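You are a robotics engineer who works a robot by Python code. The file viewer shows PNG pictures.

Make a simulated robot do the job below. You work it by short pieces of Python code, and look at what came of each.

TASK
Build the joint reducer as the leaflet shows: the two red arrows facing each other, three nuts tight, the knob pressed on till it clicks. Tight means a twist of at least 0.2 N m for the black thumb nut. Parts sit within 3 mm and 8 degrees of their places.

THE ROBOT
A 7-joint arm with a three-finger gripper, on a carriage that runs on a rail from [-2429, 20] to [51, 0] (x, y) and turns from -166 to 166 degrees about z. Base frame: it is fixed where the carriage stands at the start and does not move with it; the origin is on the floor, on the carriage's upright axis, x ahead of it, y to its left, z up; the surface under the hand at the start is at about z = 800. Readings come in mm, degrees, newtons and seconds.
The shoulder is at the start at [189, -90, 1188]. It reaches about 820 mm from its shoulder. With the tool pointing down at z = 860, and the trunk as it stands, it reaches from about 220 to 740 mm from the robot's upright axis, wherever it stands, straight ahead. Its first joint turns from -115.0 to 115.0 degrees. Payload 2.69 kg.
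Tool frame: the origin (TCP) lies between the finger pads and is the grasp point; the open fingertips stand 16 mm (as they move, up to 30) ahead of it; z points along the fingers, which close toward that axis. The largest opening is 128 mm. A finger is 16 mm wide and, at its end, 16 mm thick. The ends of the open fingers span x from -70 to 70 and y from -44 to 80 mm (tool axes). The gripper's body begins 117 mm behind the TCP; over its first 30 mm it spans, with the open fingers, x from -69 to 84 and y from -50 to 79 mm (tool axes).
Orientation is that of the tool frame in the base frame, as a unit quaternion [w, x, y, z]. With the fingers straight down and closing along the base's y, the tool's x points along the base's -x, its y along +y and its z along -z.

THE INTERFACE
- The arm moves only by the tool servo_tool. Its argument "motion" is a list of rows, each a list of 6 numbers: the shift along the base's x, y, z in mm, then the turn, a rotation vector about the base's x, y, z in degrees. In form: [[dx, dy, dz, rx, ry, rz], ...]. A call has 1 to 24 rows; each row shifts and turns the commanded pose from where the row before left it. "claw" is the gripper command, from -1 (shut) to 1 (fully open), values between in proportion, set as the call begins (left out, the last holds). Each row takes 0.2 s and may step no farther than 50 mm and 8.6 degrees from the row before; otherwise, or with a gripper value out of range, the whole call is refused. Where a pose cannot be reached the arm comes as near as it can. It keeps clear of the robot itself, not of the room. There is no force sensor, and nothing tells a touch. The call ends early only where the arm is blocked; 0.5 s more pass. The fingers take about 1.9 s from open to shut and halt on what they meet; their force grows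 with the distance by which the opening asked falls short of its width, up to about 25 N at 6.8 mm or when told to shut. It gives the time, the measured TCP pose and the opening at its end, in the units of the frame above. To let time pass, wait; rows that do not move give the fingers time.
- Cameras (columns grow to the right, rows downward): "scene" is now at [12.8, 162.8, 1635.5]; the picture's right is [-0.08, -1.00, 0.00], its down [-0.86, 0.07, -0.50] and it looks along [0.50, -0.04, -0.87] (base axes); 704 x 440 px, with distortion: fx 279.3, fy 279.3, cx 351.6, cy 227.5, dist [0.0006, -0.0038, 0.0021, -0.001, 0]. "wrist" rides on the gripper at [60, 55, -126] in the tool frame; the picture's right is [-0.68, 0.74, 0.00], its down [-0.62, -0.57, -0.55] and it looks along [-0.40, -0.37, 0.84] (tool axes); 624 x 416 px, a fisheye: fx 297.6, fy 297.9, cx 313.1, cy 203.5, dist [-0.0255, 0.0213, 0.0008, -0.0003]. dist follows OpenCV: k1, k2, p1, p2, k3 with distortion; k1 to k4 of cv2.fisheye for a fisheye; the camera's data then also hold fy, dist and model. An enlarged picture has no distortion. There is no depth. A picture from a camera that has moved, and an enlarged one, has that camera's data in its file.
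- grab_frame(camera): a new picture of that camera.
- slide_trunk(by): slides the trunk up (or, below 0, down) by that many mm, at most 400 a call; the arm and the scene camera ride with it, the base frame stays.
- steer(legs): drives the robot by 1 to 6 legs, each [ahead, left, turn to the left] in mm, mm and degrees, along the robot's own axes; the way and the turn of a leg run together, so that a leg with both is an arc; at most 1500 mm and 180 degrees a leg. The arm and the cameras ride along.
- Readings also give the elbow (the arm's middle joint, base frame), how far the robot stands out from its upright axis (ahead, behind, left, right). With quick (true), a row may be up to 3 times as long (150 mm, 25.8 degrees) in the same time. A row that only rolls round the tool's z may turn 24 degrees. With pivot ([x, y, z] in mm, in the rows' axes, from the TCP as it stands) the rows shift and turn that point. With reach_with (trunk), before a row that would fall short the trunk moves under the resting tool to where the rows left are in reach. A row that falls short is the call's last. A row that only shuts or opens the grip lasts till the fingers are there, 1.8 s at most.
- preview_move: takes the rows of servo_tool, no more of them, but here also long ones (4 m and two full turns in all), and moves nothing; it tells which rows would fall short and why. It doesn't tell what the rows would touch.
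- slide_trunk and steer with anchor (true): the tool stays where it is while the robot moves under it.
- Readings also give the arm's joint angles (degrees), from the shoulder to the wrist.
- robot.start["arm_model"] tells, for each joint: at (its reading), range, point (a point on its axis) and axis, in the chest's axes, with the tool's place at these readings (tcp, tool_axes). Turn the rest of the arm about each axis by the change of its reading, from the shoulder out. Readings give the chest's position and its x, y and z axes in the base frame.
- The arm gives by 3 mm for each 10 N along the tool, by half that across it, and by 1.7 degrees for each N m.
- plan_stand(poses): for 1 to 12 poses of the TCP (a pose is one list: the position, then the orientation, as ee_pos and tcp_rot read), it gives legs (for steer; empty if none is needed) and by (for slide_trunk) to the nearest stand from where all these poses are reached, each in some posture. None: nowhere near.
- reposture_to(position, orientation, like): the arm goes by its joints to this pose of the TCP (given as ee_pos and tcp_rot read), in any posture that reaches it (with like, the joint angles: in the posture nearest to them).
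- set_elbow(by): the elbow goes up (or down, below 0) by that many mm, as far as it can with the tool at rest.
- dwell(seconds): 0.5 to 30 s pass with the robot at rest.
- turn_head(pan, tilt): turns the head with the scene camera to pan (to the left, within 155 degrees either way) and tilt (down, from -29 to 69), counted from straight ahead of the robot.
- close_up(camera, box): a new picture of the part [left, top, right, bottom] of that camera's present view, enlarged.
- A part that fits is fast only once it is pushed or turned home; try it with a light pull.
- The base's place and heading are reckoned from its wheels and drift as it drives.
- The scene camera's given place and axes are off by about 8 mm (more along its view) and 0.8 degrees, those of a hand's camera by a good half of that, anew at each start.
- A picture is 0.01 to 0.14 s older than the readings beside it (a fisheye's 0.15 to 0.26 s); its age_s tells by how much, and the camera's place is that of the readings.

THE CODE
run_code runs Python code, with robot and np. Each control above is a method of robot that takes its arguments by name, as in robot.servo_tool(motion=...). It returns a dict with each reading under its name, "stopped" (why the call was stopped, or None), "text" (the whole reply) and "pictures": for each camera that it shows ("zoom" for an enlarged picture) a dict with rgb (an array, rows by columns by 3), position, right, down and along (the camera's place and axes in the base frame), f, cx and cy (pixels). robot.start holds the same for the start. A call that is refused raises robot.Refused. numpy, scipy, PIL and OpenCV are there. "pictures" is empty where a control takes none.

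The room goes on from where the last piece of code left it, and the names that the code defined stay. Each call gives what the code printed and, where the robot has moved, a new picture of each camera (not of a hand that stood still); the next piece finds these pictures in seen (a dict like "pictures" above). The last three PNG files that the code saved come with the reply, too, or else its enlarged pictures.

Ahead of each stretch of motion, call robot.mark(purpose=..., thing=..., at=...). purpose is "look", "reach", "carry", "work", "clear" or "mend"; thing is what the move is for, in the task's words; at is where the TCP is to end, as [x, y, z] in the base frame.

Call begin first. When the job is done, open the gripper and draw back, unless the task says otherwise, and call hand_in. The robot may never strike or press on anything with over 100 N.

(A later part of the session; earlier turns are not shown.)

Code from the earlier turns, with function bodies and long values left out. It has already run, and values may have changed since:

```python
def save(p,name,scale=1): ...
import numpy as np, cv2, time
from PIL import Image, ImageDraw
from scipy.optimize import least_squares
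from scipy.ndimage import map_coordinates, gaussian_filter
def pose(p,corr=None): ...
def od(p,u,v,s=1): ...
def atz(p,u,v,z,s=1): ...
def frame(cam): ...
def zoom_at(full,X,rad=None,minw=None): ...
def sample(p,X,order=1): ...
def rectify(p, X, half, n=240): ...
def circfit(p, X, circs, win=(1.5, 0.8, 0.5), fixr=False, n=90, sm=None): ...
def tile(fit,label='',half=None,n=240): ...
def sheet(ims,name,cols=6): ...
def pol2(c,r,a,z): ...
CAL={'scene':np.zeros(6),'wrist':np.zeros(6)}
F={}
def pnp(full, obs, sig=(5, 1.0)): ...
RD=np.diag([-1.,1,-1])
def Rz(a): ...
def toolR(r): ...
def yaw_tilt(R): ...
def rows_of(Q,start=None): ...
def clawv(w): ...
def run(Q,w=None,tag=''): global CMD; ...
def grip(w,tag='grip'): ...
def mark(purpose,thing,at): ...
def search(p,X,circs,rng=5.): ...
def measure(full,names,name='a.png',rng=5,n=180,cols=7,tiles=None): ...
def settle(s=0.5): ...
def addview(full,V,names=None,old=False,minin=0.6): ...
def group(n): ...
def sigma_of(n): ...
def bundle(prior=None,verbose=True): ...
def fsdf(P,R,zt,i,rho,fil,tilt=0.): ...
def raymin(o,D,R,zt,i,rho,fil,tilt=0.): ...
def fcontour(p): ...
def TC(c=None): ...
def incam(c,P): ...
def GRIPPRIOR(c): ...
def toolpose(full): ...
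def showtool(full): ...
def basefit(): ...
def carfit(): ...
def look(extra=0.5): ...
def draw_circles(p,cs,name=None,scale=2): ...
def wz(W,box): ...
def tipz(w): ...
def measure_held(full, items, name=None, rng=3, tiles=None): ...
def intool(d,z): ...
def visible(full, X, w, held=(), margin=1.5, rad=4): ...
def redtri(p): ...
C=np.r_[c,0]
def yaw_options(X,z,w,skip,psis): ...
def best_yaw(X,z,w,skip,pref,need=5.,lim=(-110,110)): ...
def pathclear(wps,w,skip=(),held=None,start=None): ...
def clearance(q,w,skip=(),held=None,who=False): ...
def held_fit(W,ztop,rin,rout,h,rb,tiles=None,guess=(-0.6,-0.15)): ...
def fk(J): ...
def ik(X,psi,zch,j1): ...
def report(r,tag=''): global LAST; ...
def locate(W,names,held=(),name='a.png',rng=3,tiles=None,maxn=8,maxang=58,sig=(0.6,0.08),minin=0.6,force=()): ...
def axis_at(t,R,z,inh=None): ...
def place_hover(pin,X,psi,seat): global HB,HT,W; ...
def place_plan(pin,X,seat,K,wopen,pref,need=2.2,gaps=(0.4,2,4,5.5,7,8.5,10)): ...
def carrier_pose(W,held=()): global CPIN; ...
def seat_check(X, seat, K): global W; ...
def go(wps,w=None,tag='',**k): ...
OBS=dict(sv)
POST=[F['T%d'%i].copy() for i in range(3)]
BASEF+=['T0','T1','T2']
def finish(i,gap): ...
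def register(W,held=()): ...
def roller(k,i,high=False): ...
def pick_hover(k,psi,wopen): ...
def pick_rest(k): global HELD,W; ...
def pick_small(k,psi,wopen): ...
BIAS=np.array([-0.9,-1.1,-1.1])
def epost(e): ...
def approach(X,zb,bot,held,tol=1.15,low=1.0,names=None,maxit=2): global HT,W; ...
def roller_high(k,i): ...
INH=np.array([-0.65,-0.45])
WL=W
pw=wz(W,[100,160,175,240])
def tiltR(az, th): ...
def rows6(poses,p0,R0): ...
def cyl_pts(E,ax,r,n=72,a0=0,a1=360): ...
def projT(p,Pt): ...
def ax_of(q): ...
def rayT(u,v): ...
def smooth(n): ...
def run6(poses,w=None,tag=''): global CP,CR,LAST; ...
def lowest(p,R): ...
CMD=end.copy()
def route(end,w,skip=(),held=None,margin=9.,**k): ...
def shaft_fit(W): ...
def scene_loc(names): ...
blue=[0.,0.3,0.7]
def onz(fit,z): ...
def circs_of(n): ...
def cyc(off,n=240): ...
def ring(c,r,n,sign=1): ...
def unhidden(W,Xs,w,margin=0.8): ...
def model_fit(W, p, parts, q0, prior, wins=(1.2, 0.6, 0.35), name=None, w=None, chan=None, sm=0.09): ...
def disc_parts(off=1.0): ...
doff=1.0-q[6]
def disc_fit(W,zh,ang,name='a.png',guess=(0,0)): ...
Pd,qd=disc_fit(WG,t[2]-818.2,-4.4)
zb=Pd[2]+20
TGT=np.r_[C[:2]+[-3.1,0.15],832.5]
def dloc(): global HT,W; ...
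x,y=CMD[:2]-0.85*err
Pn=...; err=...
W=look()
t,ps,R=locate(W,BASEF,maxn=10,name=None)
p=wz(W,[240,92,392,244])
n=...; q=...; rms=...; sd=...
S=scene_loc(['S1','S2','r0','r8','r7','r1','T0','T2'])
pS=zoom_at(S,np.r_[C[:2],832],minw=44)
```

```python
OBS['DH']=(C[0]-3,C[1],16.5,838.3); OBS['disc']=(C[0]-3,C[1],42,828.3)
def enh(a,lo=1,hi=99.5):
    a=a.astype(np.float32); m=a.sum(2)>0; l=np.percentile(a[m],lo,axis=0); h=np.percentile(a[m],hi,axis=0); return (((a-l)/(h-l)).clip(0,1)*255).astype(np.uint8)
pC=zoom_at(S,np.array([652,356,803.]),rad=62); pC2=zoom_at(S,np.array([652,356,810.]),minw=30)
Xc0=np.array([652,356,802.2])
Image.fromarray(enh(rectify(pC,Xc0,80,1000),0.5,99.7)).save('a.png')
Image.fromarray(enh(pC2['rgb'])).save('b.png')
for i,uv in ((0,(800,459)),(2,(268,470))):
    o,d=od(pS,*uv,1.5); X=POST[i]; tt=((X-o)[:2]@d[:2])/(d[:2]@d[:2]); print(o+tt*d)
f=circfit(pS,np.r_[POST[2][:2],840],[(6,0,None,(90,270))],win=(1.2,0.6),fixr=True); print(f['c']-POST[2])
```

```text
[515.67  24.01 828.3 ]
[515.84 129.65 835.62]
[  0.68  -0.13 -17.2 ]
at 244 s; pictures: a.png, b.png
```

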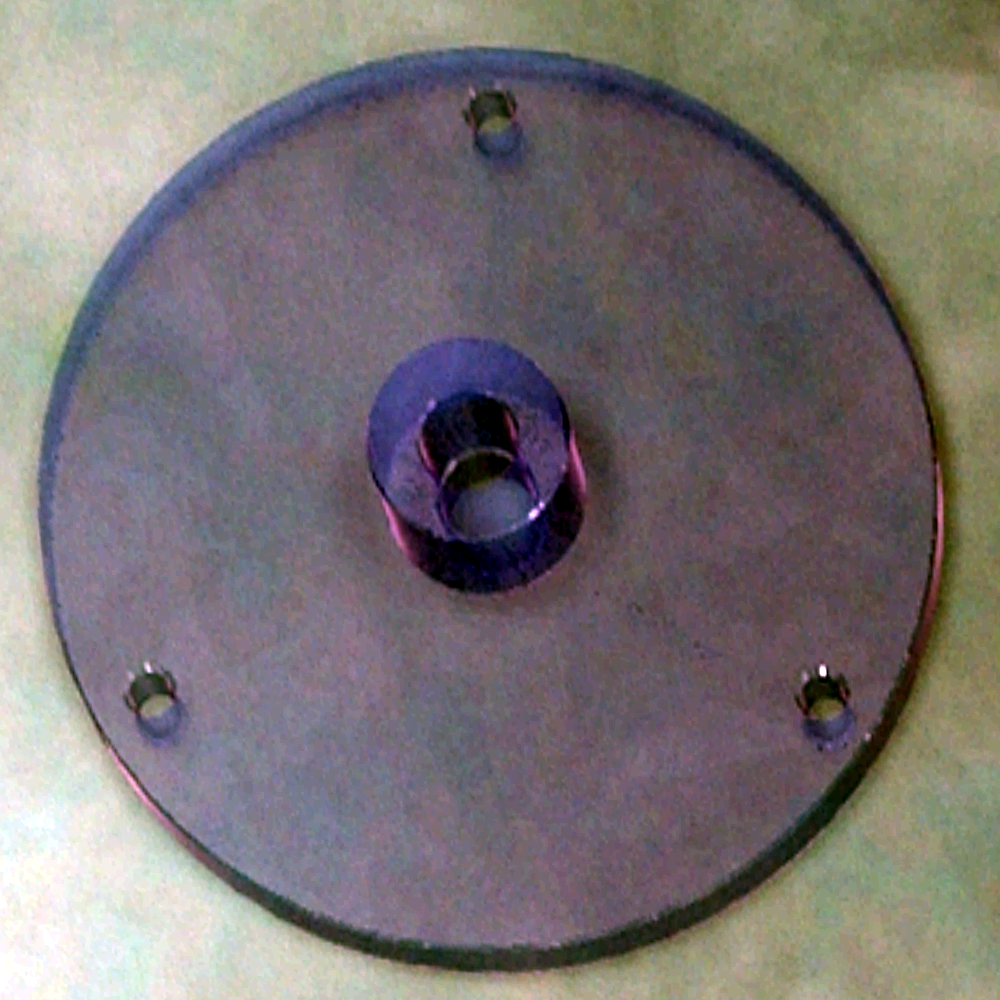

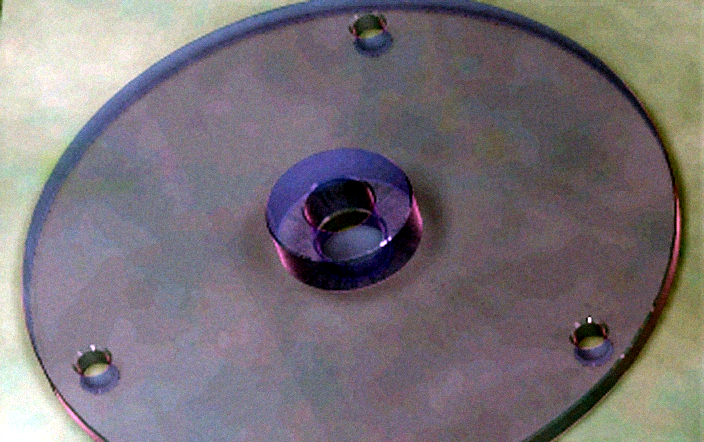

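```python
XC=np.array([652.7,358.1,812.5]); OBS['cover']=(*XC[:2],71,802.3); OBS['covhub']=(*XC[:2],16,813)
psi=-33.; off=(Rz(psi)@RD@np.r_[INH,0])[:2]
end=np.r_[XC[:2]-off,812.5+30+7,psi]; end[:3]-=BIAS
wps=route(end,44,vend=70); print(np.array([w[:4] for w in wps]))
print(robot.preview_move(motion=[[*(end[:2]-CMD[:2]),915-CMD[2],0,0,0],[0,0,832-915,0,0,0]])['text'])
mark('reach','clear cover',[XC[0],XC[1],833.5])
go(wps,tag='over cover')
W=look(); W['pose']=pose(W,CAL['wrist']); t,R=toolpose(W); print(t,W['ee']); WC=W
pC3=wz(W,[190,50,440,270]); pC4=wz(W,[270,115,360,205])
Image.fromarray(enh(rectify(pC3,np.r_[XC[:2],802.2],80,1000),0.5,90)).save('a.png'); Image.fromarray(pC4['rgb']).resize((800,800),Image.LANCZOS).save('b.png')
```

```text
[[544.91  77.31 907.77 -33.  ]
 [653.3  359.93 866.6  -33.  ]
 [653.3  359.93 850.6  -33.  ]]
every row is in reach
over cover t 247.2 cmd [653.3 359.9 850.6 -33. ] d [-1.  -1.2 -0.5] w 43.7 J [-14 -25  64  42 -26  88  47] 
[652.23 358.39 850.17] [652.2 359.2 848.6]
at 248 s; pictures: scene, wrist, a.png, b.png
```

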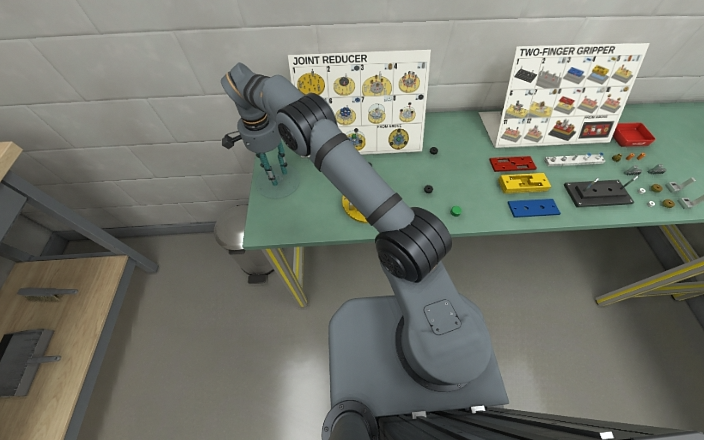

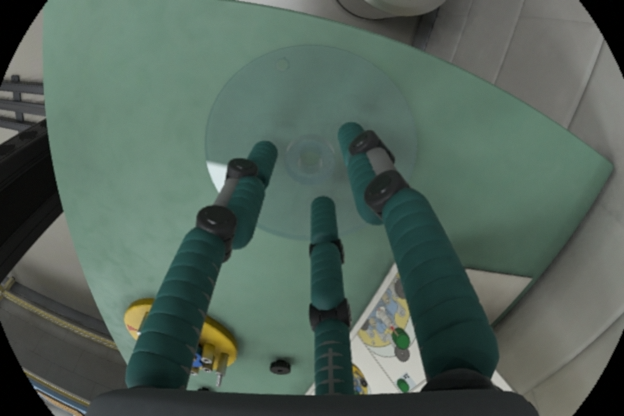

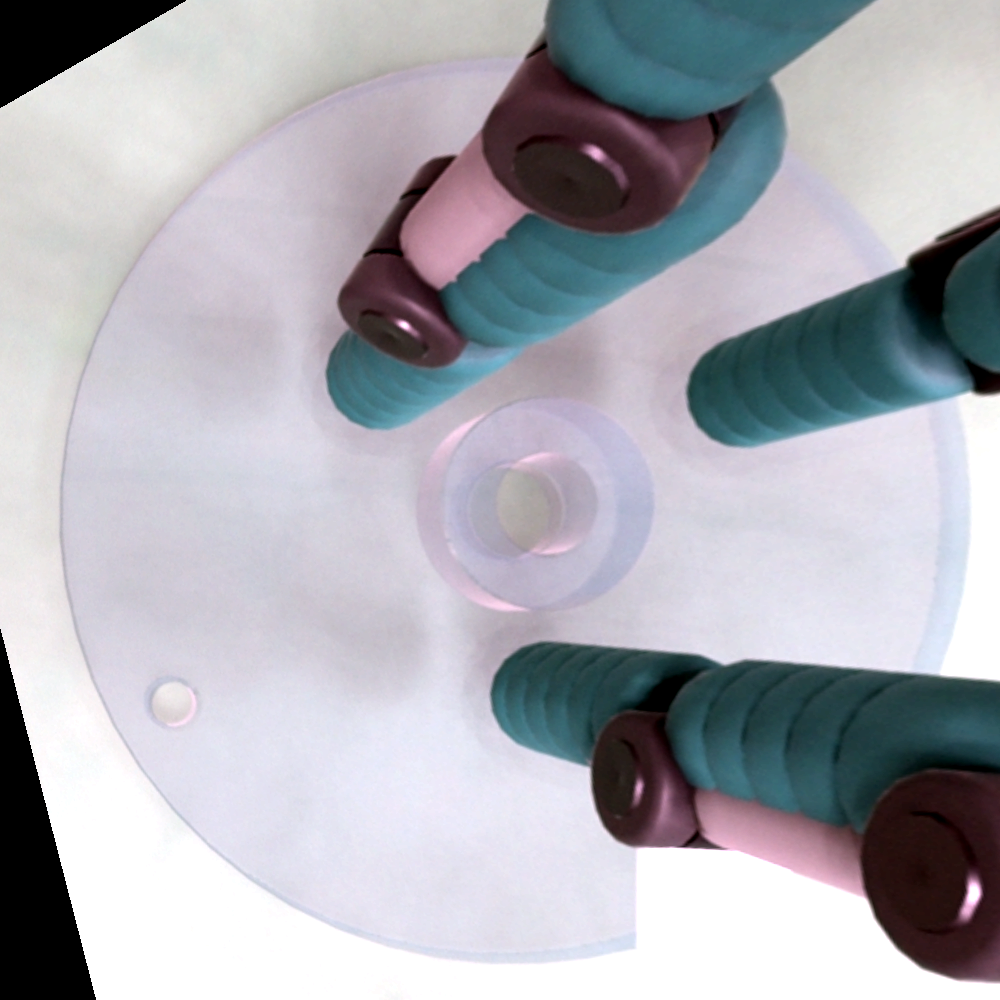

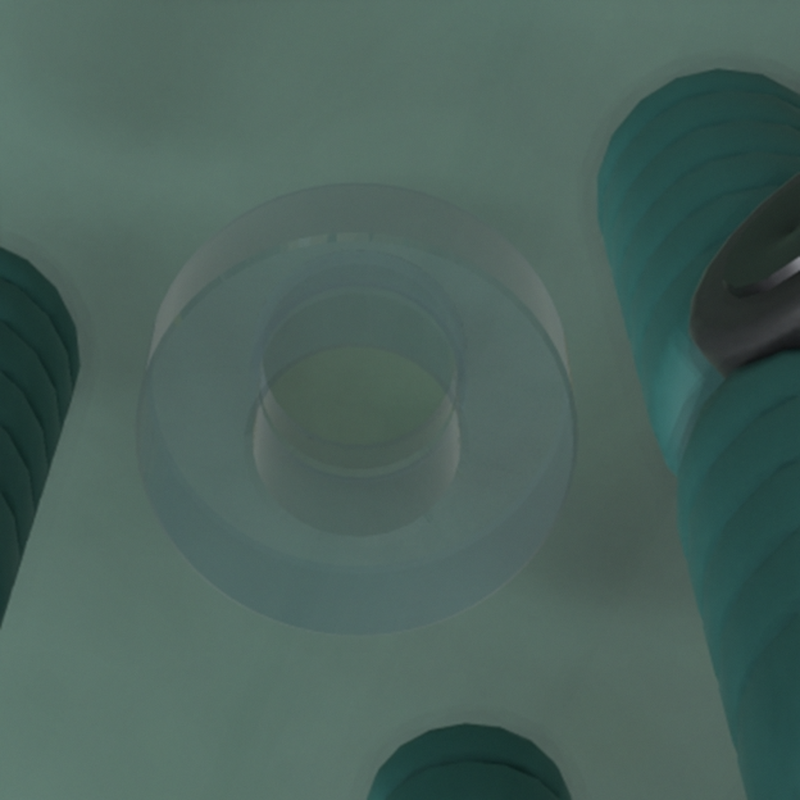

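```python
CH=np.array([1.0,-3,2.0]); a=np.degrees(np.arctan2(*(pose(WC)[0]-XC)[1::-1])); X0=np.array([651.3,355.3,802.2]); T=[]
def etile(f,l,n=250):
    p=dict(f['p']); p['rgb']=enh(f['p']['rgb'],25,95); return tile(dict(f,p=p),l,n=n)
f1=circfit(pC4,X0,[(16,-1,CH,(a-65,a+65))],win=(1.5,0.6,0.4),sm=0.15); print('hub base',f1['c'],f1['r'])
f2=circfit(pC4,X0+[0,0,10],[(16,-1,CH,(a+100,a+260))],win=(1.5,0.6,0.4),sm=0.15); print('hub top',f2['c'],f2['r'])
f3=circfit(pC3,X0,[(71,-1,CH,(a-95,a+75))],win=(2,0.8,0.5),sm=0.2); print('rim',f3['c'],f3['r'])
Xh=pol2(X0,62,119.6,802.2); ph=zoom_at(WC,Xh,minw=50); f4=circfit(ph,Xh,[(3.4,1,CH)],win=(1.2,0.6,0.4),sm=0.12); print('hole',f4['c'],f4['r']); d=(f4['c']-f3['c'])[:2]; print(np.linalg.norm(d),np.degrees(np.arctan2(d[1],d[0])))
sheet([etile(f,'') for f in (f1,f2,f3,f4)],'a.png')
Vb=measure(WC,['N3','S1','T1','r5','r6'],'c.png',rng=6)
print({k:(Vb[k]['c']-F[k]).round(1).tolist() for k in Vb})
```

```text
hub base [651.18 355.16 802.2 ] [16.26]
hub top [651.2  355.03 812.2 ] [16.25]
rim [650.96 355.97 802.2 ] [72.62]
hole [620.3  410.51 802.2 ] [3.24]
62.566312072687865 119.34736147802198
{'N3': [0.3, -3.6, 0.0], 'S1': [-6.1, -1.4, 0.0], 'T1': [0.1, -4.8, 0.0], 'r5': [0.1, -4.0, 0.0], 'r6': [4.9, 3.0, 0.0]}
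at 248 s; pictures: a.png, c.png
```

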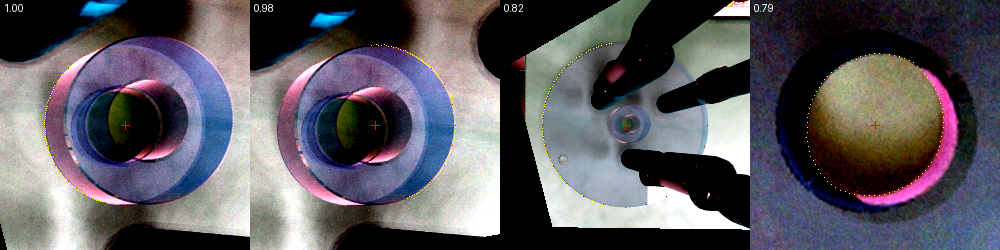

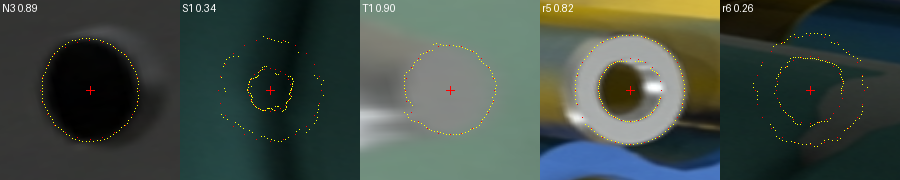

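```python
WC['pose'],q,e=pnp(WC,[(F[k],Vb[k]['d']) for k in ('N3','T1','r5')]+[(XC,f2['d'])],sig=(0.8,0.08)); print(q,e)
for p_ in (pC3,pC4,ph): p_['pose']=WC['pose']
t,R=toolpose(WC); ps=yaw_tilt(R)[0]; hb=onz(f1,802.2); ht=onz(f2,812.2); hh=onz(f4,800.2); print(t,ps,hb,ht,hh,np.linalg.norm((hh-hb)[:2]),np.degrees(np.arctan2(*(hh-hb)[1::-1])))
XC=np.r_[0.5*(hb+ht)[:2],812.2]
e=axis_at(t,R,t[2]-XC[2])-XC; print(e); e0=t[:2]-CMD[:2]; x,y=CMD[:2]-e[:2]+e0-epost(e0); zg=833.3
go([(x,y,CMD[2]-3.5,psi,18,1.5),(x,y,CMD[2]-(t[2]-zg)-0.3,psi,35)],tag='down')
def cover_loc():
    W=look(); W['pose']=pose(W,CAL['wrist']); V=measure(W,['N3','T1','r5'],'c.png',rng=7); ns=[k for k in V if V[k]['inl']>0.7]
    p=wz(W,[270,125,360,215]); f=circfit(p,XC,[(16,-1,CH,(a+110,a+250))],win=(2,0.8,0.4),sm=0.15)
    W['pose'],q,e=pnp(W,[(F[k],V[k]['d']) for k in ns]+[(XC,f['d'])],sig=(0.8,0.08)); t,R=toolpose(W); print(ns,q,e,f['r'],t,W['ee']); return W,t,R
W,t,R=cover_loc(); e=axis_at(t,R,t[2]-XC[2])-XC; print(e)
```

```text
[ 1.43  2.76  0.    0.04 -0.05  0.33] [0.05 0.09 0.21 0.16]
[653.55 361.21 850.12] -33.31840520436667 [652.58 358.07 802.2 ] [652.57 357.92 812.2 ] [621.85 413.29 800.2 ] 63.19294580543415 119.09052535023504
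[1.32 2.44 0.  ]
down t 248.7 cmd [652.4 358.4 833.5 -33. ] d [-0.4 -0.2  3.3] w 43.7 J [-13 -27  65  44 -24  84  48] 
['N3', 'r5'] [-0.15  4.47 -0.04 -0.06  0.02 -0.1 ] [0.2  0.41 0.17] [13.91] [650.98 362.42 836.36] [652.  358.2 836.8]
[-1.25  3.7   0.  ]
at 249 s; pictures: scene, wrist, c.png
```

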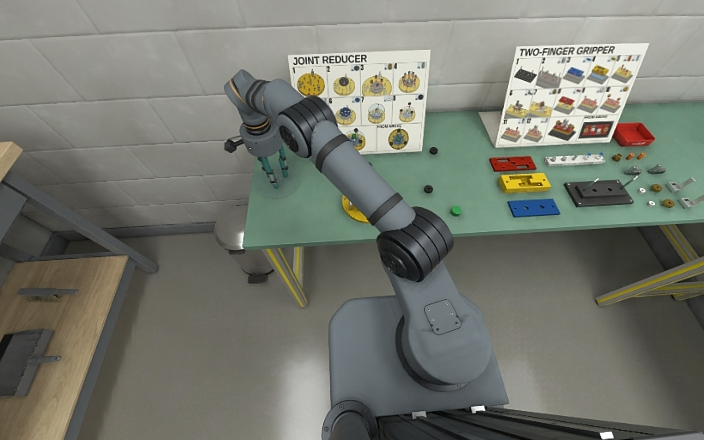

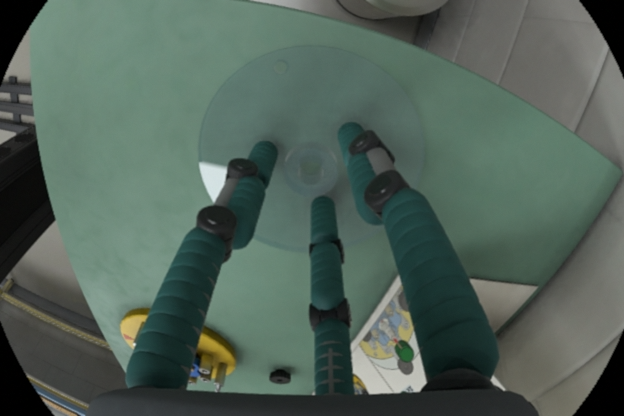

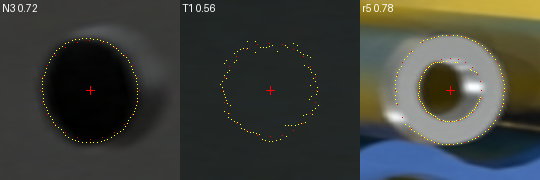

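```python
def cover_inhand(W,zt,cxy=(0,0),ang=None,name='a.png',pics=None):
    # zt: guess of the plate's top in the tool frame. Hub foot and one hole lie in that plane, 62.1 apart
    t,R=toolpose(W); X=t+R@np.r_[cxy,zt]; a=np.degrees(np.arctan2(*(pose(W)[0]-X)[1::-1])); p=pics[0] if pics else wz(W,[270,120,360,210])
    f1=circfit(p,X,[(16,-1,CH,(a-60,a+60))],win=(2,0.8,0.4),sm=0.15); f2=circfit(p,f1['c']+[0,0,10],[(f1['r'][0],-1,CH,(a+110,a+250))],win=(1.2,0.6,0.4),sm=0.15)
    Xh=pol2(f1['c'],62.6,ang,X[2]); ph=pics[1] if pics else zoom_at(W,Xh,minw=50); f4=circfit(ph,search(ph,Xh,[(4.1,0)],2),[(4.1,0)],win=(0.45,0.3,0.25),sm=0.1)
    sheet([etile(f,'',300) for f in (f1,f2,f4)],name)
    o=pose(W)[0]; D=np.linalg.norm((f4['c']-f1['c'])[:2]); z=o[2]-(o[2]-X[2])*62.1/D; hb=onz(f1,z); hh=onz(f4,z)
    print('   r',f1['r'],f2['r'],f4['r'],'D %.2f'%D,'plate top in tool',(hb-t)@R,'hub top',(onz(f2,z+10)-t)@R,'hole',(hh-t)@R,'angle %.2f'%np.degrees(np.arctan2(*(hh-hb)[1::-1]))); return (hb-t)@R,(hh-t)@R
cover_inhand(WC,47.5,(0.5,-2.5),119.2,name='b.png',pics=(pC4,ph))
Pc,Ph=cover_inhand(W,33.5,(0,0),119.3)
```

```text
r [16.19] [16.24] [4.27] D 63.43 plate top in tool [ 0.54 -1.82 43.73] hub top [ 0.54 -1.83 33.73] hole [55.31 27.45 43.63] angle 118.56
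   r [18.86] [20.23] [4.02] D 64.85 plate top in tool [-1.08 -0.45 26.49] hub top [ 1.33  0.9  16.49] hole [54.24 27.75 26.46] angle 120.03
at 249 s; pictures: b.png, a.png
```

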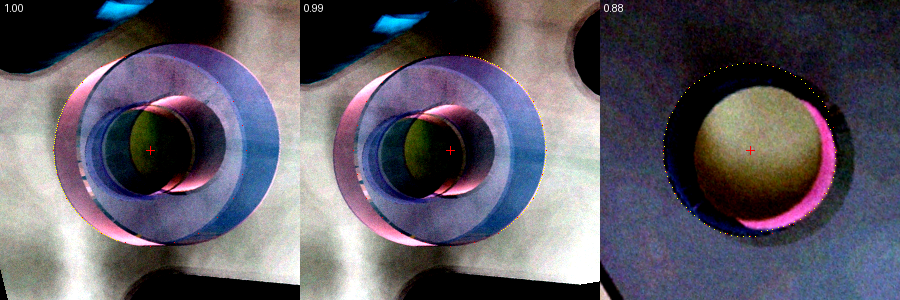

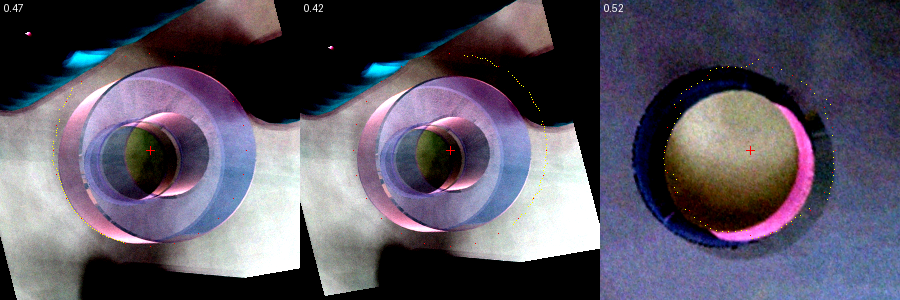

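```python
def arc(c,r,a0,a1,n,sign=1):
    a=np.radians(np.linspace(a0,a1,n)); N=np.c_[np.cos(a),np.sin(a)]; return np.array(c[:2])+r*N,N*sign
def cover_fit(W,X,ang,name='a.png',rim=72,wins=(1.5,0.7,0.35),p=None,prior=(3,3,3,2,0.15,0.15)):
    p=p or wz(W,[185,35,440,265]); a=np.degrees(np.arctan2(*(pose(W)[0]-X)[1::-1]))-ang
    parts=[(*arc([0,0],16,a-65,a+65,50),0,-1),(*arc([0,0],16,a+110,a+250,50),9.7,-1),(*arc([0,0],rim,a-70,a+70,110),-2,-1),(*arc([0,0],rim,a+110,a+250,60),-0.5,-1)]
    q,sd,n,rms=model_fit(W,p,parts,[*X,ang,0,0],np.array(prior),w=W['w']+4,chan=CH,name=name,wins=wins,sm=0.2); t,R=toolpose(W)
    print('   cover in tool',(q[:3]-t)@R,'tilt',q[4:6],'offs',q[6:],'sd',sd[:3],n,'%.2f'%rms); return (q[:3]-t)@R,q
tc,Rc_=toolpose(WC); cover_fit(WC,tc+Rc_@np.array([0.5,-1.9,45.]),119.3,p=pC3,name=None)
Pc,qc=cover_fit(W,t+R@np.array([0.3,0,32.]),119.3)
```

```text
cover in tool [ 0.26 -2.2  44.86] tilt [0.27 0.01] offs [ 0.06  0.08  0.03 -0.11] sd [0.05 0.15 0.35] 227 0.07
   cover in tool [-9.03 -8.4  55.83] tilt [0.05 1.16] offs [ 0.17  0.01  0.   -0.04] sd [0.33 1.28 2.69] 136 0.14
at 249 s; pictures: a.png
```

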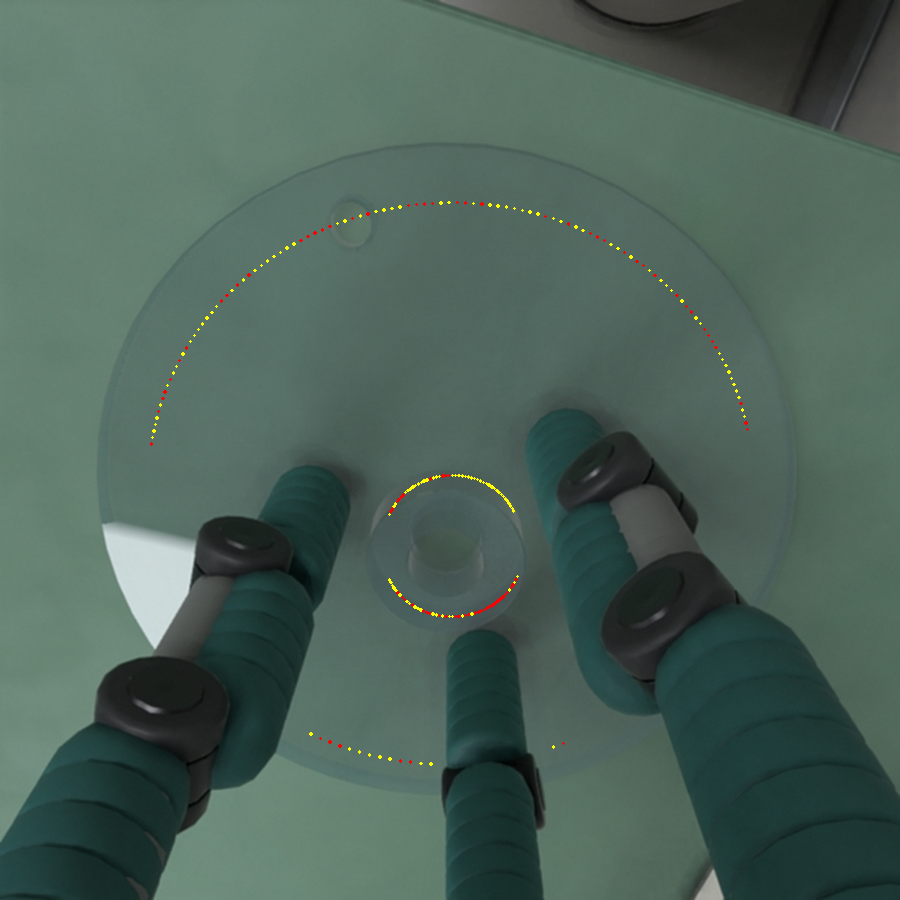

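```python
pk=wz(W,[185,35,440,265]); sc=900/pk['rgb'].shape[1]
pts=[((440,143),-2),((98,460),-1),((795,460),-1),((420,793),-0.5),((205,236),-2),((690,240),-2)]
s=least_squares(lambda q:[np.linalg.norm(atz(pk,*uv,q[2]+dz,sc)[:2]-q[:2])-72 for uv,dz in pts],[652,358,804]); print((s.x-t)@R,s.fun)
Pc,qc=cover_fit(W,s.x,119.3,p=pk,wins=(0.9,0.5,0.35),prior=(1,1,1,2,0.15,0.15))
```

```text
[-0.32 -1.75 31.87] [ 0.24  0.02  0.05  0.01 -0.13 -0.18]
   cover in tool [ 0.04 -1.64 30.76] tilt [0.13 0.01] offs [ 0.03  0.15  0.06 -0.07] sd [0.06 0.18 0.38] 221 0.07
at 249 s; pictures: a.png
```

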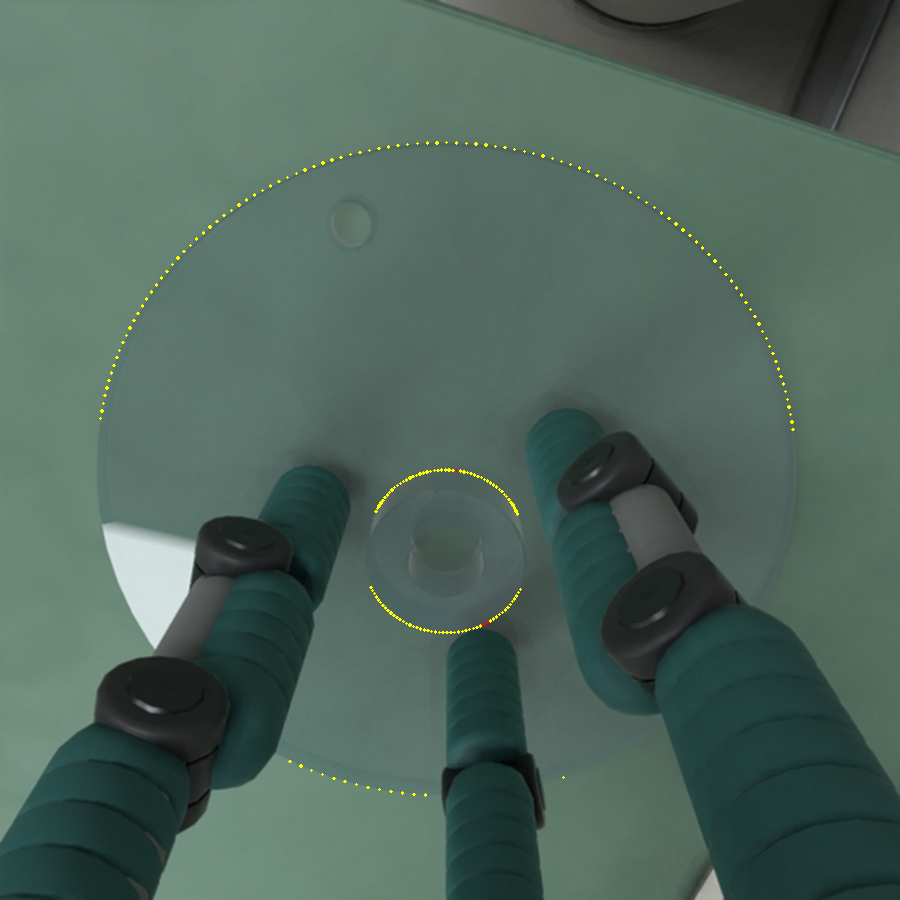

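```python
d=R@np.r_[Pc[:2]-INH,0]
go([(CMD[0]+0.6*d[0],CMD[1]+0.6*d[1],CMD[2]+3.6,psi,15)],tag='ease')
W=look(); W['pose']=pose(W,CAL['wrist']); t,R=toolpose(W); Pc2,qc=cover_fit(W,t+R@np.array([-0.2,-1.0,31.3]),119.3,wins=(1.2,0.6,0.35),prior=(1.5,1.5,1.5,2,0.15,0.15),name=None)
grip(24)
W=look(); W['pose']=pose(W,CAL['wrist']); t,R=toolpose(W); Pc,qc=cover_fit(W,t+R@np.r_[INH,Pc2[2]],119.3,wins=(1.0,0.6,0.35),prior=(1,1,1,2,0.15,0.15),name=None)
def hole_fit(W,Pc,ang,name='a.png'):
    t,R=toolpose(W); X=t+R@Pc; Xh=pol2(X,62.1,ang,X[2]); ph=zoom_at(W,Xh,minw=50); o=pose(W)[0]; a=np.degrees(np.arctan2(*(Xh-o)[1::-1]))
    cs=[(4.2,0,None,(a-80,a+80)),(4.2,0,None,(a+100,a+260),-4)]; X1=search(ph,Xh-[0,0,2],[(3.2,1,CH*0.5)],2.5); X1[2]=X[2]
    f=circfit(ph,X1,cs,win=(0.45,0.3,0.25),sm=0.1); etile(f,'',360).save(name); d=(f['c']-X)[:2]
    print('   hole r',f['r'],'%.2f'%f['inl'],'D %.2f'%np.linalg.norm(d),'angle %.2f'%np.degrees(np.arctan2(d[1],d[0]))); return (f['c']-t)@R
Ph=hole_fit(W,Pc,119.3); print(Pc,Ph,yaw_tilt(R))
```

```text
ease t 249.8 cmd [651.7 358.1 837.1 -33. ] d [-1.9 -2.5 -0.7] w 43.6 J [-12 -28  65  45 -24  84  49] 
   cover in tool [-0.91 -0.19 30.82] tilt [0.26 0.  ] offs [ 0.04  0.12  0.03 -0.08] sd [0.06 0.15 0.31] 221 0.07
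grip t 251.7 cmd [651.7 358.1 837.1 -33. ] d [-1.9 -2.5 -0.7] w 31.5 J [-12 -28  65  45 -24  84  49] 
   cover in tool [-0.58 -0.38 30.91] tilt [0.33 0.01] offs [ 0.26 -0.02  0.02 -0.03] sd [0.06 0.13 0.26] 165 0.07
   hole r [4.49 4.26] 0.93 D 62.42 angle 118.57
[-0.58 -0.38 30.91] [54.27 29.41 30.8 ] (np.float64(-32.9208495047985), array([-0.09, -0.03]))
at 252 s; pictures: scene, wrist, a.png
```

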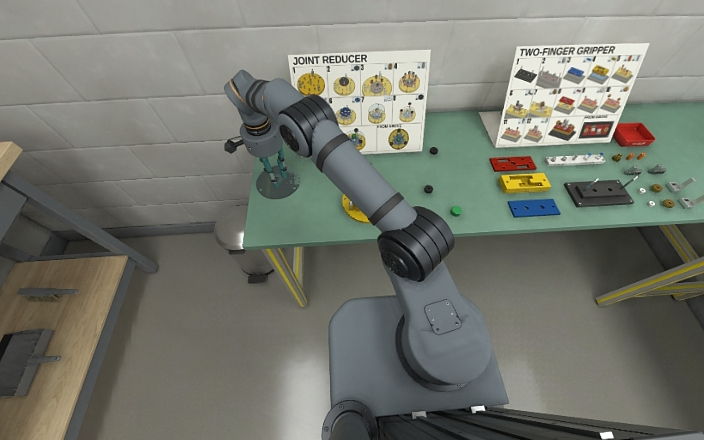

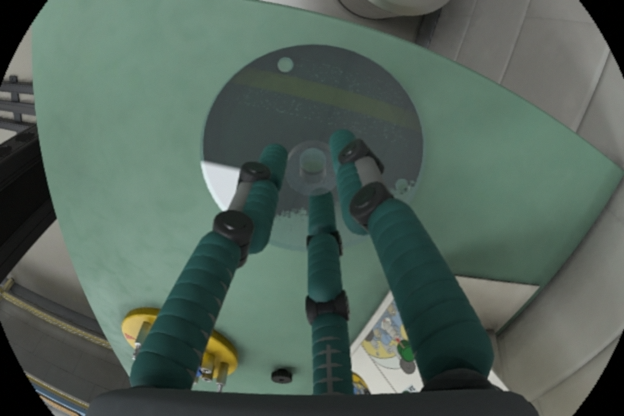

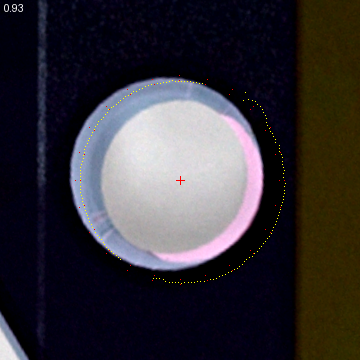

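```python
Ph=Ph+np.array([0.07,-0.1,0]); aT=np.degrees(np.arctan2(*(Ph-Pc)[1::-1])); psi=119.65-180+aT; zb=Pc[2]+5; print(aT,psi)
OBS.pop('cover'); OBS.pop('covhub'); off=(Rz(psi)@RD@np.r_[Pc[:2],0])[:2]
end=np.r_[C[:2]-off-np.array([-1.4,-0.5]),867+5+zb+1,psi]
wps=[(CMD[0],CMD[1],end[2]+8,CMD[3],110,35),(end[0],end[1],end[2]+12,psi,190,10),(*end,50)]; print(pathclear(wps,32,held=(73,zb)))
mark('carry','clear cover',[C[0],C[1],842+zb])
go(wps,tag='over shaft')
W=look(); HC_=[(17,Pc[2]-10,Pc[2])]; HT=locate(W,BASEF,held=HC_,maxn=10,name='c.png'); t,ps,R=HT
p=wz(W,[200,35,430,245]); Image.fromarray(p['rgb']).resize((1000,int(1000*p['rgb'].shape[0]/p['rgb'].shape[1])),Image.LANCZOS).save('b.png')
print('centre - shaft',(t+R@Pc-C)[:2],'hole - stud',(t+R@Ph-POST[2])[:2],'bottom z',t[2]-zb)
```

```text
28.396537364872046 -31.95346263512795
(np.float64(5.7000000000000455), 'PC')
over shaft t 255.3 cmd [547.9  77.1 908.9 -32. ] d [-2.2 -2.  -1.1] w 31.5 J [ 34 -62  25 107 -15  57  44] 
   seen: tool-cmd [-1.31 -0.87 -1.03] dpsi 0.11 tilt [0.01 0.07] n 9 emax 0.15
centre - shaft [ 0.05 -0.36] hole - stud [-0.01 -0.08] bottom z 871.9693673148729
at 256 s; pictures: scene, wrist, c.png, b.png
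```

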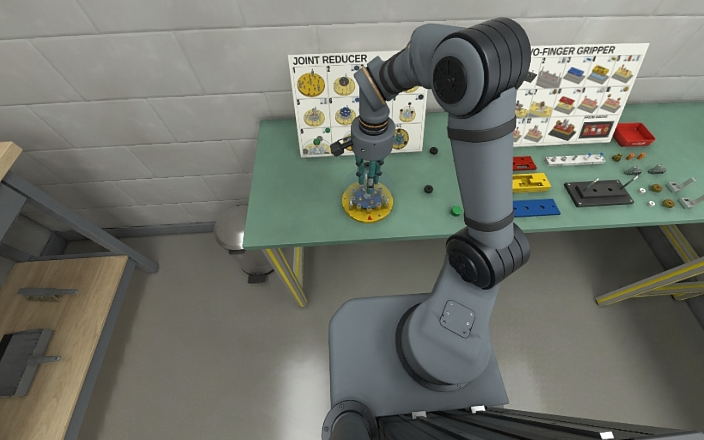

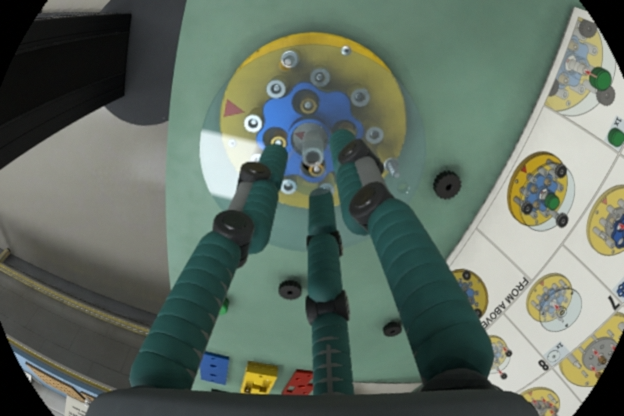

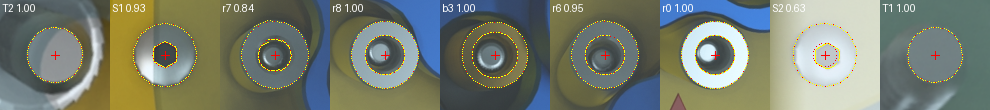

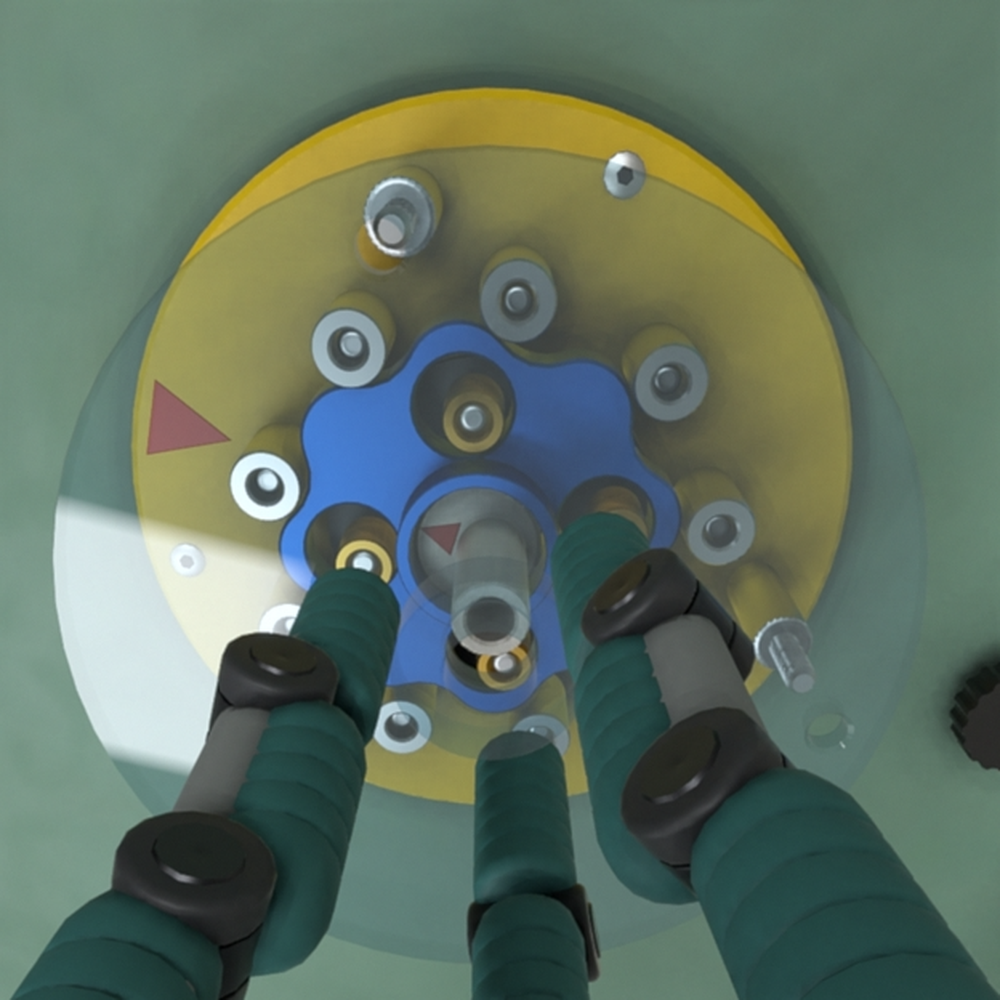

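```python
def cloc():
    global W,HT
    W=look(); HT=locate(W,BASEF,held=HC_,maxn=8,name=None); t,ps,R=HT
    Pn,qn=cover_fit(W,t+R@Pc,119.65,wins=(1.0,0.6,0.35),prior=(1,1,1,2,0.8,0.8),name=None)
    e1=(t+R@Pc-C)[:2]; e2=(t+R@Ph-POST[2])[:2]; print('   centre - shaft',e1,'hole - stud',e2,'bottom z %.2f'%(t[2]-zb)); return t,R,e1,e2,Pn
Pn,qn=cover_fit(W,t+R@Pc,119.65,wins=(1.0,0.6,0.35),prior=(1,1,1,2,0.8,0.8),name=None); assert np.linalg.norm(Pn-Pc)<1.2
go([(CMD[0],CMD[1]+0.15,CMD[2]-(t[2]-zb-859.5),CMD[3],22)],tag='on shaft')
t,R,e1,e2,Pn=cloc()
p=wz(W,[255,40,320,100]); p2=wz(W,[370,155,430,215]); sheet([Image.fromarray(k['rgb']).resize((450,450)) for k in (p,p2)],'a.png')
```

```text
cover in tool [-0.25 -0.24 30.78] tilt [0.32 0.06] offs [ 0.02  0.18  0.   -0.02] sd [0.08 0.13 0.28] 151 0.06
on shaft t 256.9 cmd [547.9  77.3 896.4 -32. ] d [-3.3 -1.3  1.2] w 31.5 J [ 34 -62  26 108 -14  54  46] 
   seen: tool-cmd [-1.94 -0.07  0.04] dpsi 0.05 tilt [-0.02  0.09] n 7 emax 0.17
   cover in tool [-0.25 -0.24 30.79] tilt [0.35 0.1 ] offs [ 0.03  0.03  0.01 -0.02] sd [0.08 0.13 0.26] 153 0.06
   centre - shaft [-0.59  0.57] hole - stud [-0.6   0.88] bottom z 860.57
at 257 s; pictures: scene, wrist, a.png
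```

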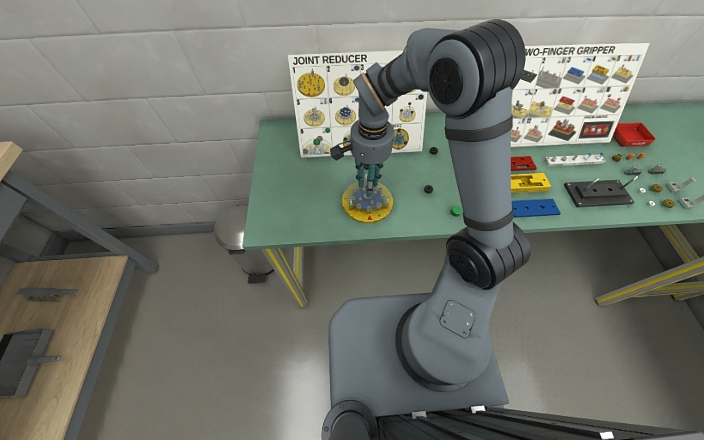

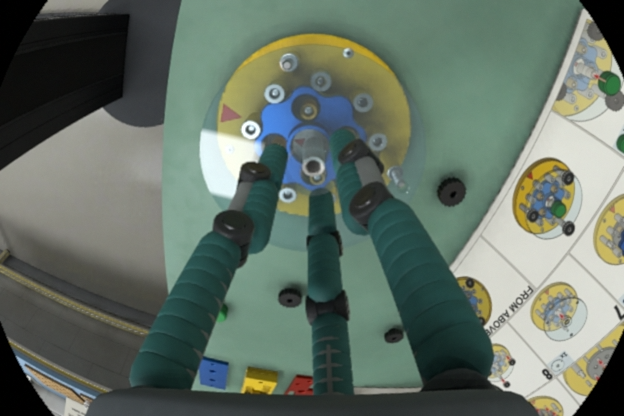

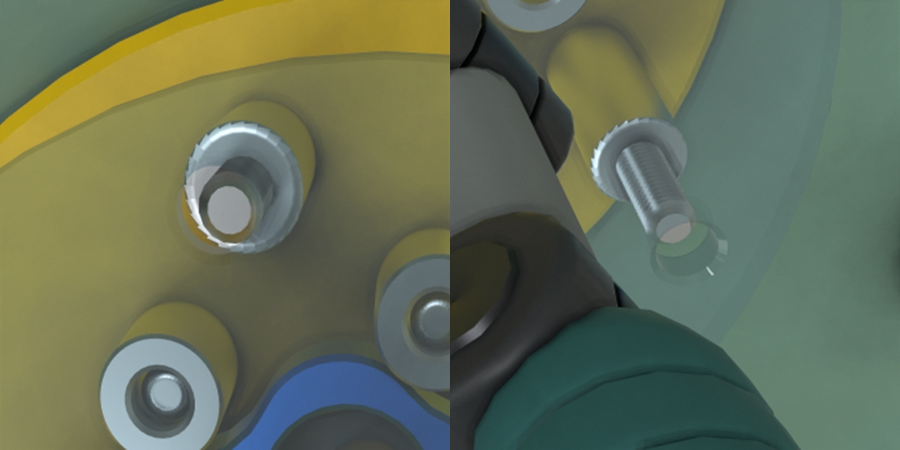

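```python
e=0.5*(e1+e2); x,y=CMD[:2]-0.6*e
go([(x,y,CMD[2]-1.5,CMD[3],12,0.5),(x,y,CMD[2]-8.5,CMD[3],18)],tag='on studs')
t,R,e1,e2,Pn=cloc(); assert t[2]-zb<854.5 and np.linalg.norm(Pn-Pc)<1.2
go([(CMD[0],CMD[1],CMD[2]-(t[2]-zb-841.0),CMD[3],22)],tag='seat')
t,R,e1,e2,Pn=cloc()
p=wz(W,[255,40,320,100]); p2=wz(W,[375,160,435,220]); sheet([Image.fromarray(k['rgb']).resize((450,450)) for k in (p,p2)],'a.png')
S=frame('scene'); pS=zoom_at(S,np.r_[C[:2],838],minw=48); save(pS,'b.png',1.5)
```

```text
on studs t 258.4 cmd [548.2  76.8 887.9 -32. ] d [-1.6 -1.4 -1.2] w 31.5 J [ 35 -62  27 108 -14  52  46] 
   seen: tool-cmd [-1.36 -0.73 -1.5 ] dpsi 0.10 tilt [-0.01 -0.02] n 8 emax 0.23
   cover in tool [-0.28 -0.15 30.81] tilt [0.31 0.23] offs [ 0.25  0.02 -0.01 -0.01] sd [0.08 0.13 0.26] 154 0.06
   centre - shaft [ 0.41 -0.52] hole - stud [ 0.35 -0.24] bottom z 850.53
seat t 259.7 cmd [548.2  76.8 878.4 -32. ] d [-0.9 -1.8 -0.5] w 31.5 J [ 35 -63  29 108 -13  50  46] 
   seen: tool-cmd [-1.09 -0.78 -0.27] dpsi -0.02 tilt [-0.03  0.07] n 7 emax 0.14
   cover in tool [-0.27 -0.2  30.63] tilt [0.18 0.04] offs [ 0.    0.17  0.01 -0.02] sd [0.09 0.13 0.33] 125 0.06
   centre - shaft [ 0.62 -0.58] hole - stud [ 0.68 -0.23] bottom z 842.23
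at 260 s; pictures: scene, wrist, a.png, b.png
```

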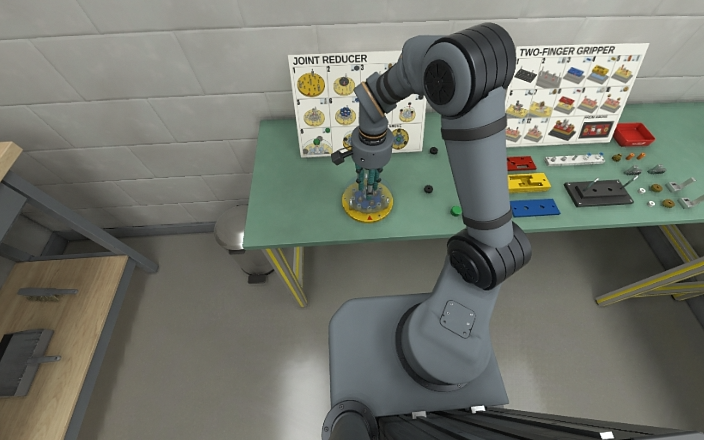

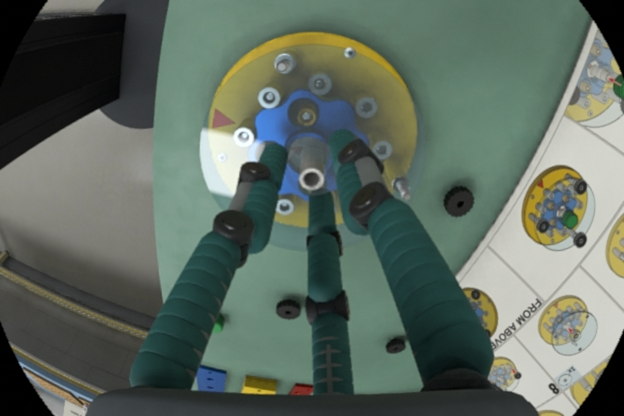

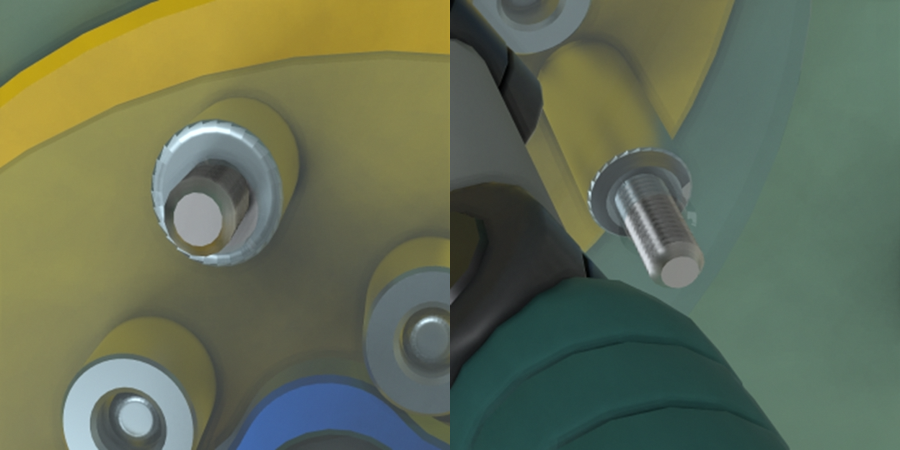

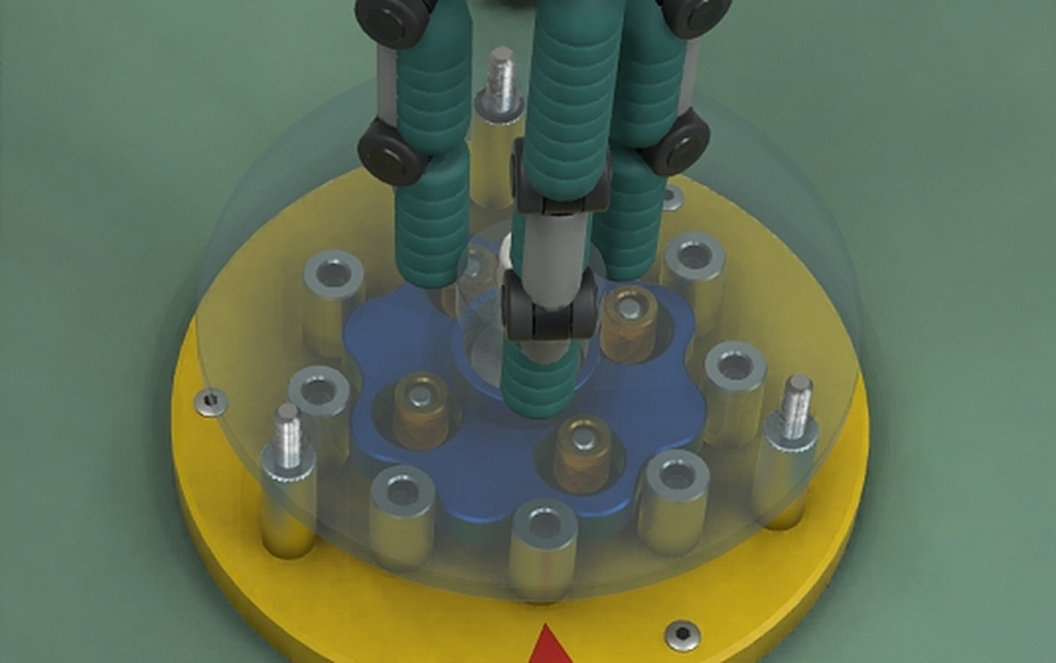

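```python
mark('clear','clear cover',CMD[:3]+[0,0,30])
grip(40,'open')
W=look(); t,ps,R=locate(W,BASEF,maxn=9,name=None); Pn,qn=cover_fit(W,np.r_[C[:2],846.8],119.65,wins=(1.2,0.6,0.35),prior=(0.5,0.5,2,2,0.5,0.5),name=None); print(qn[:2]-C[:2],qn[2])
pT=zoom_at(W,POST[1]-[0,0,8],minw=40); a=np.degrees(np.arctan2(*(pose(W)[0]-POST[1])[1::-1]))
for z in (840.2,842.2):
    f=circfit(pT,np.r_[POST[1][:2],z],[(5.5,0,None,(a-70,a+70))],win=(1.0,0.5,0.3)); print(z,f['c']-POST[1],f['r'])
zs=np.arange(838,858,0.02); prof=sample(pT,np.array([[pol2(POST[1],2.9,a+da,z) for z in zs] for da in np.arange(-30,31,5)])).mean((0,2))
pr=prof[(zs>848)&(zs<855)]; pr=pr-gaussian_filter(pr,40); Fq=np.abs(np.fft.rfft(pr*np.hanning(len(pr)),8192)); print('thread period',8192*0.02/(Fq[40:].argmax()+40))
pN=zoom_at(W,F['N3'],minw=50)
sheet([Image.fromarray(pT['rgb']),Image.fromarray((np.clip(pN['rgb'].astype(float)*2.2,0,255)).astype(np.uint8))],'a.png')
pw['pose']=WL['pose']; a=np.degrees(np.arctan2(*(pose(pw)[0]-F['N1'])[1::-1]))
for z in (812.2,813.2,814.2):
    f=circfit(pw,np.r_[F['N1'][:2],z],[(14.5,1,None,(a+110,a+250))],win=(1.5,1.2),fixr=True); g=circfit(pw,np.r_[F['N1'][:2],z],[(4.2,0,None,(a+110,a+250))],win=(0.6,0.4)); print(z,f['c']-F['N1'],g['c']-F['N1'],g['r'])
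```

```text
open t 260.8 cmd [548.2  76.8 878.4 -32. ] d [-0.3 -2.   0.6] w 39.6 J [ 35 -62  29 108 -13  50  46] 
   seen: tool-cmd [-0.23 -0.92 -0.66] dpsi 0.06 tilt [ 0.15 -0.05] n 8 emax 0.19
   cover in tool [ 0.56 -0.68 30.6 ] tilt [ 0.38 -0.07] offs [-0.01  0.15 -0.   -0.02] sd [0.09 0.13 0.36] 125 0.06
[ 0.42 -0.27] 847.145131305005
840.2 [  0.2    0.35 -17.  ] [5.54]
842.2 [  0.09  -0.18 -15.  ] [6.59]
thread period 3.1507692307692308
812.2 [-0.56  0.36 -0.68] [-0.12 -0.11 -0.68] [3.65]
813.2 [-1.19  1.19  0.32] [-0.3  -0.04  0.32] [3.89]
814.2 [0.07 0.24 1.32] [-0.48  0.03  1.32] [4.41]
at 261 s; pictures: scene, wrist, a.png
```

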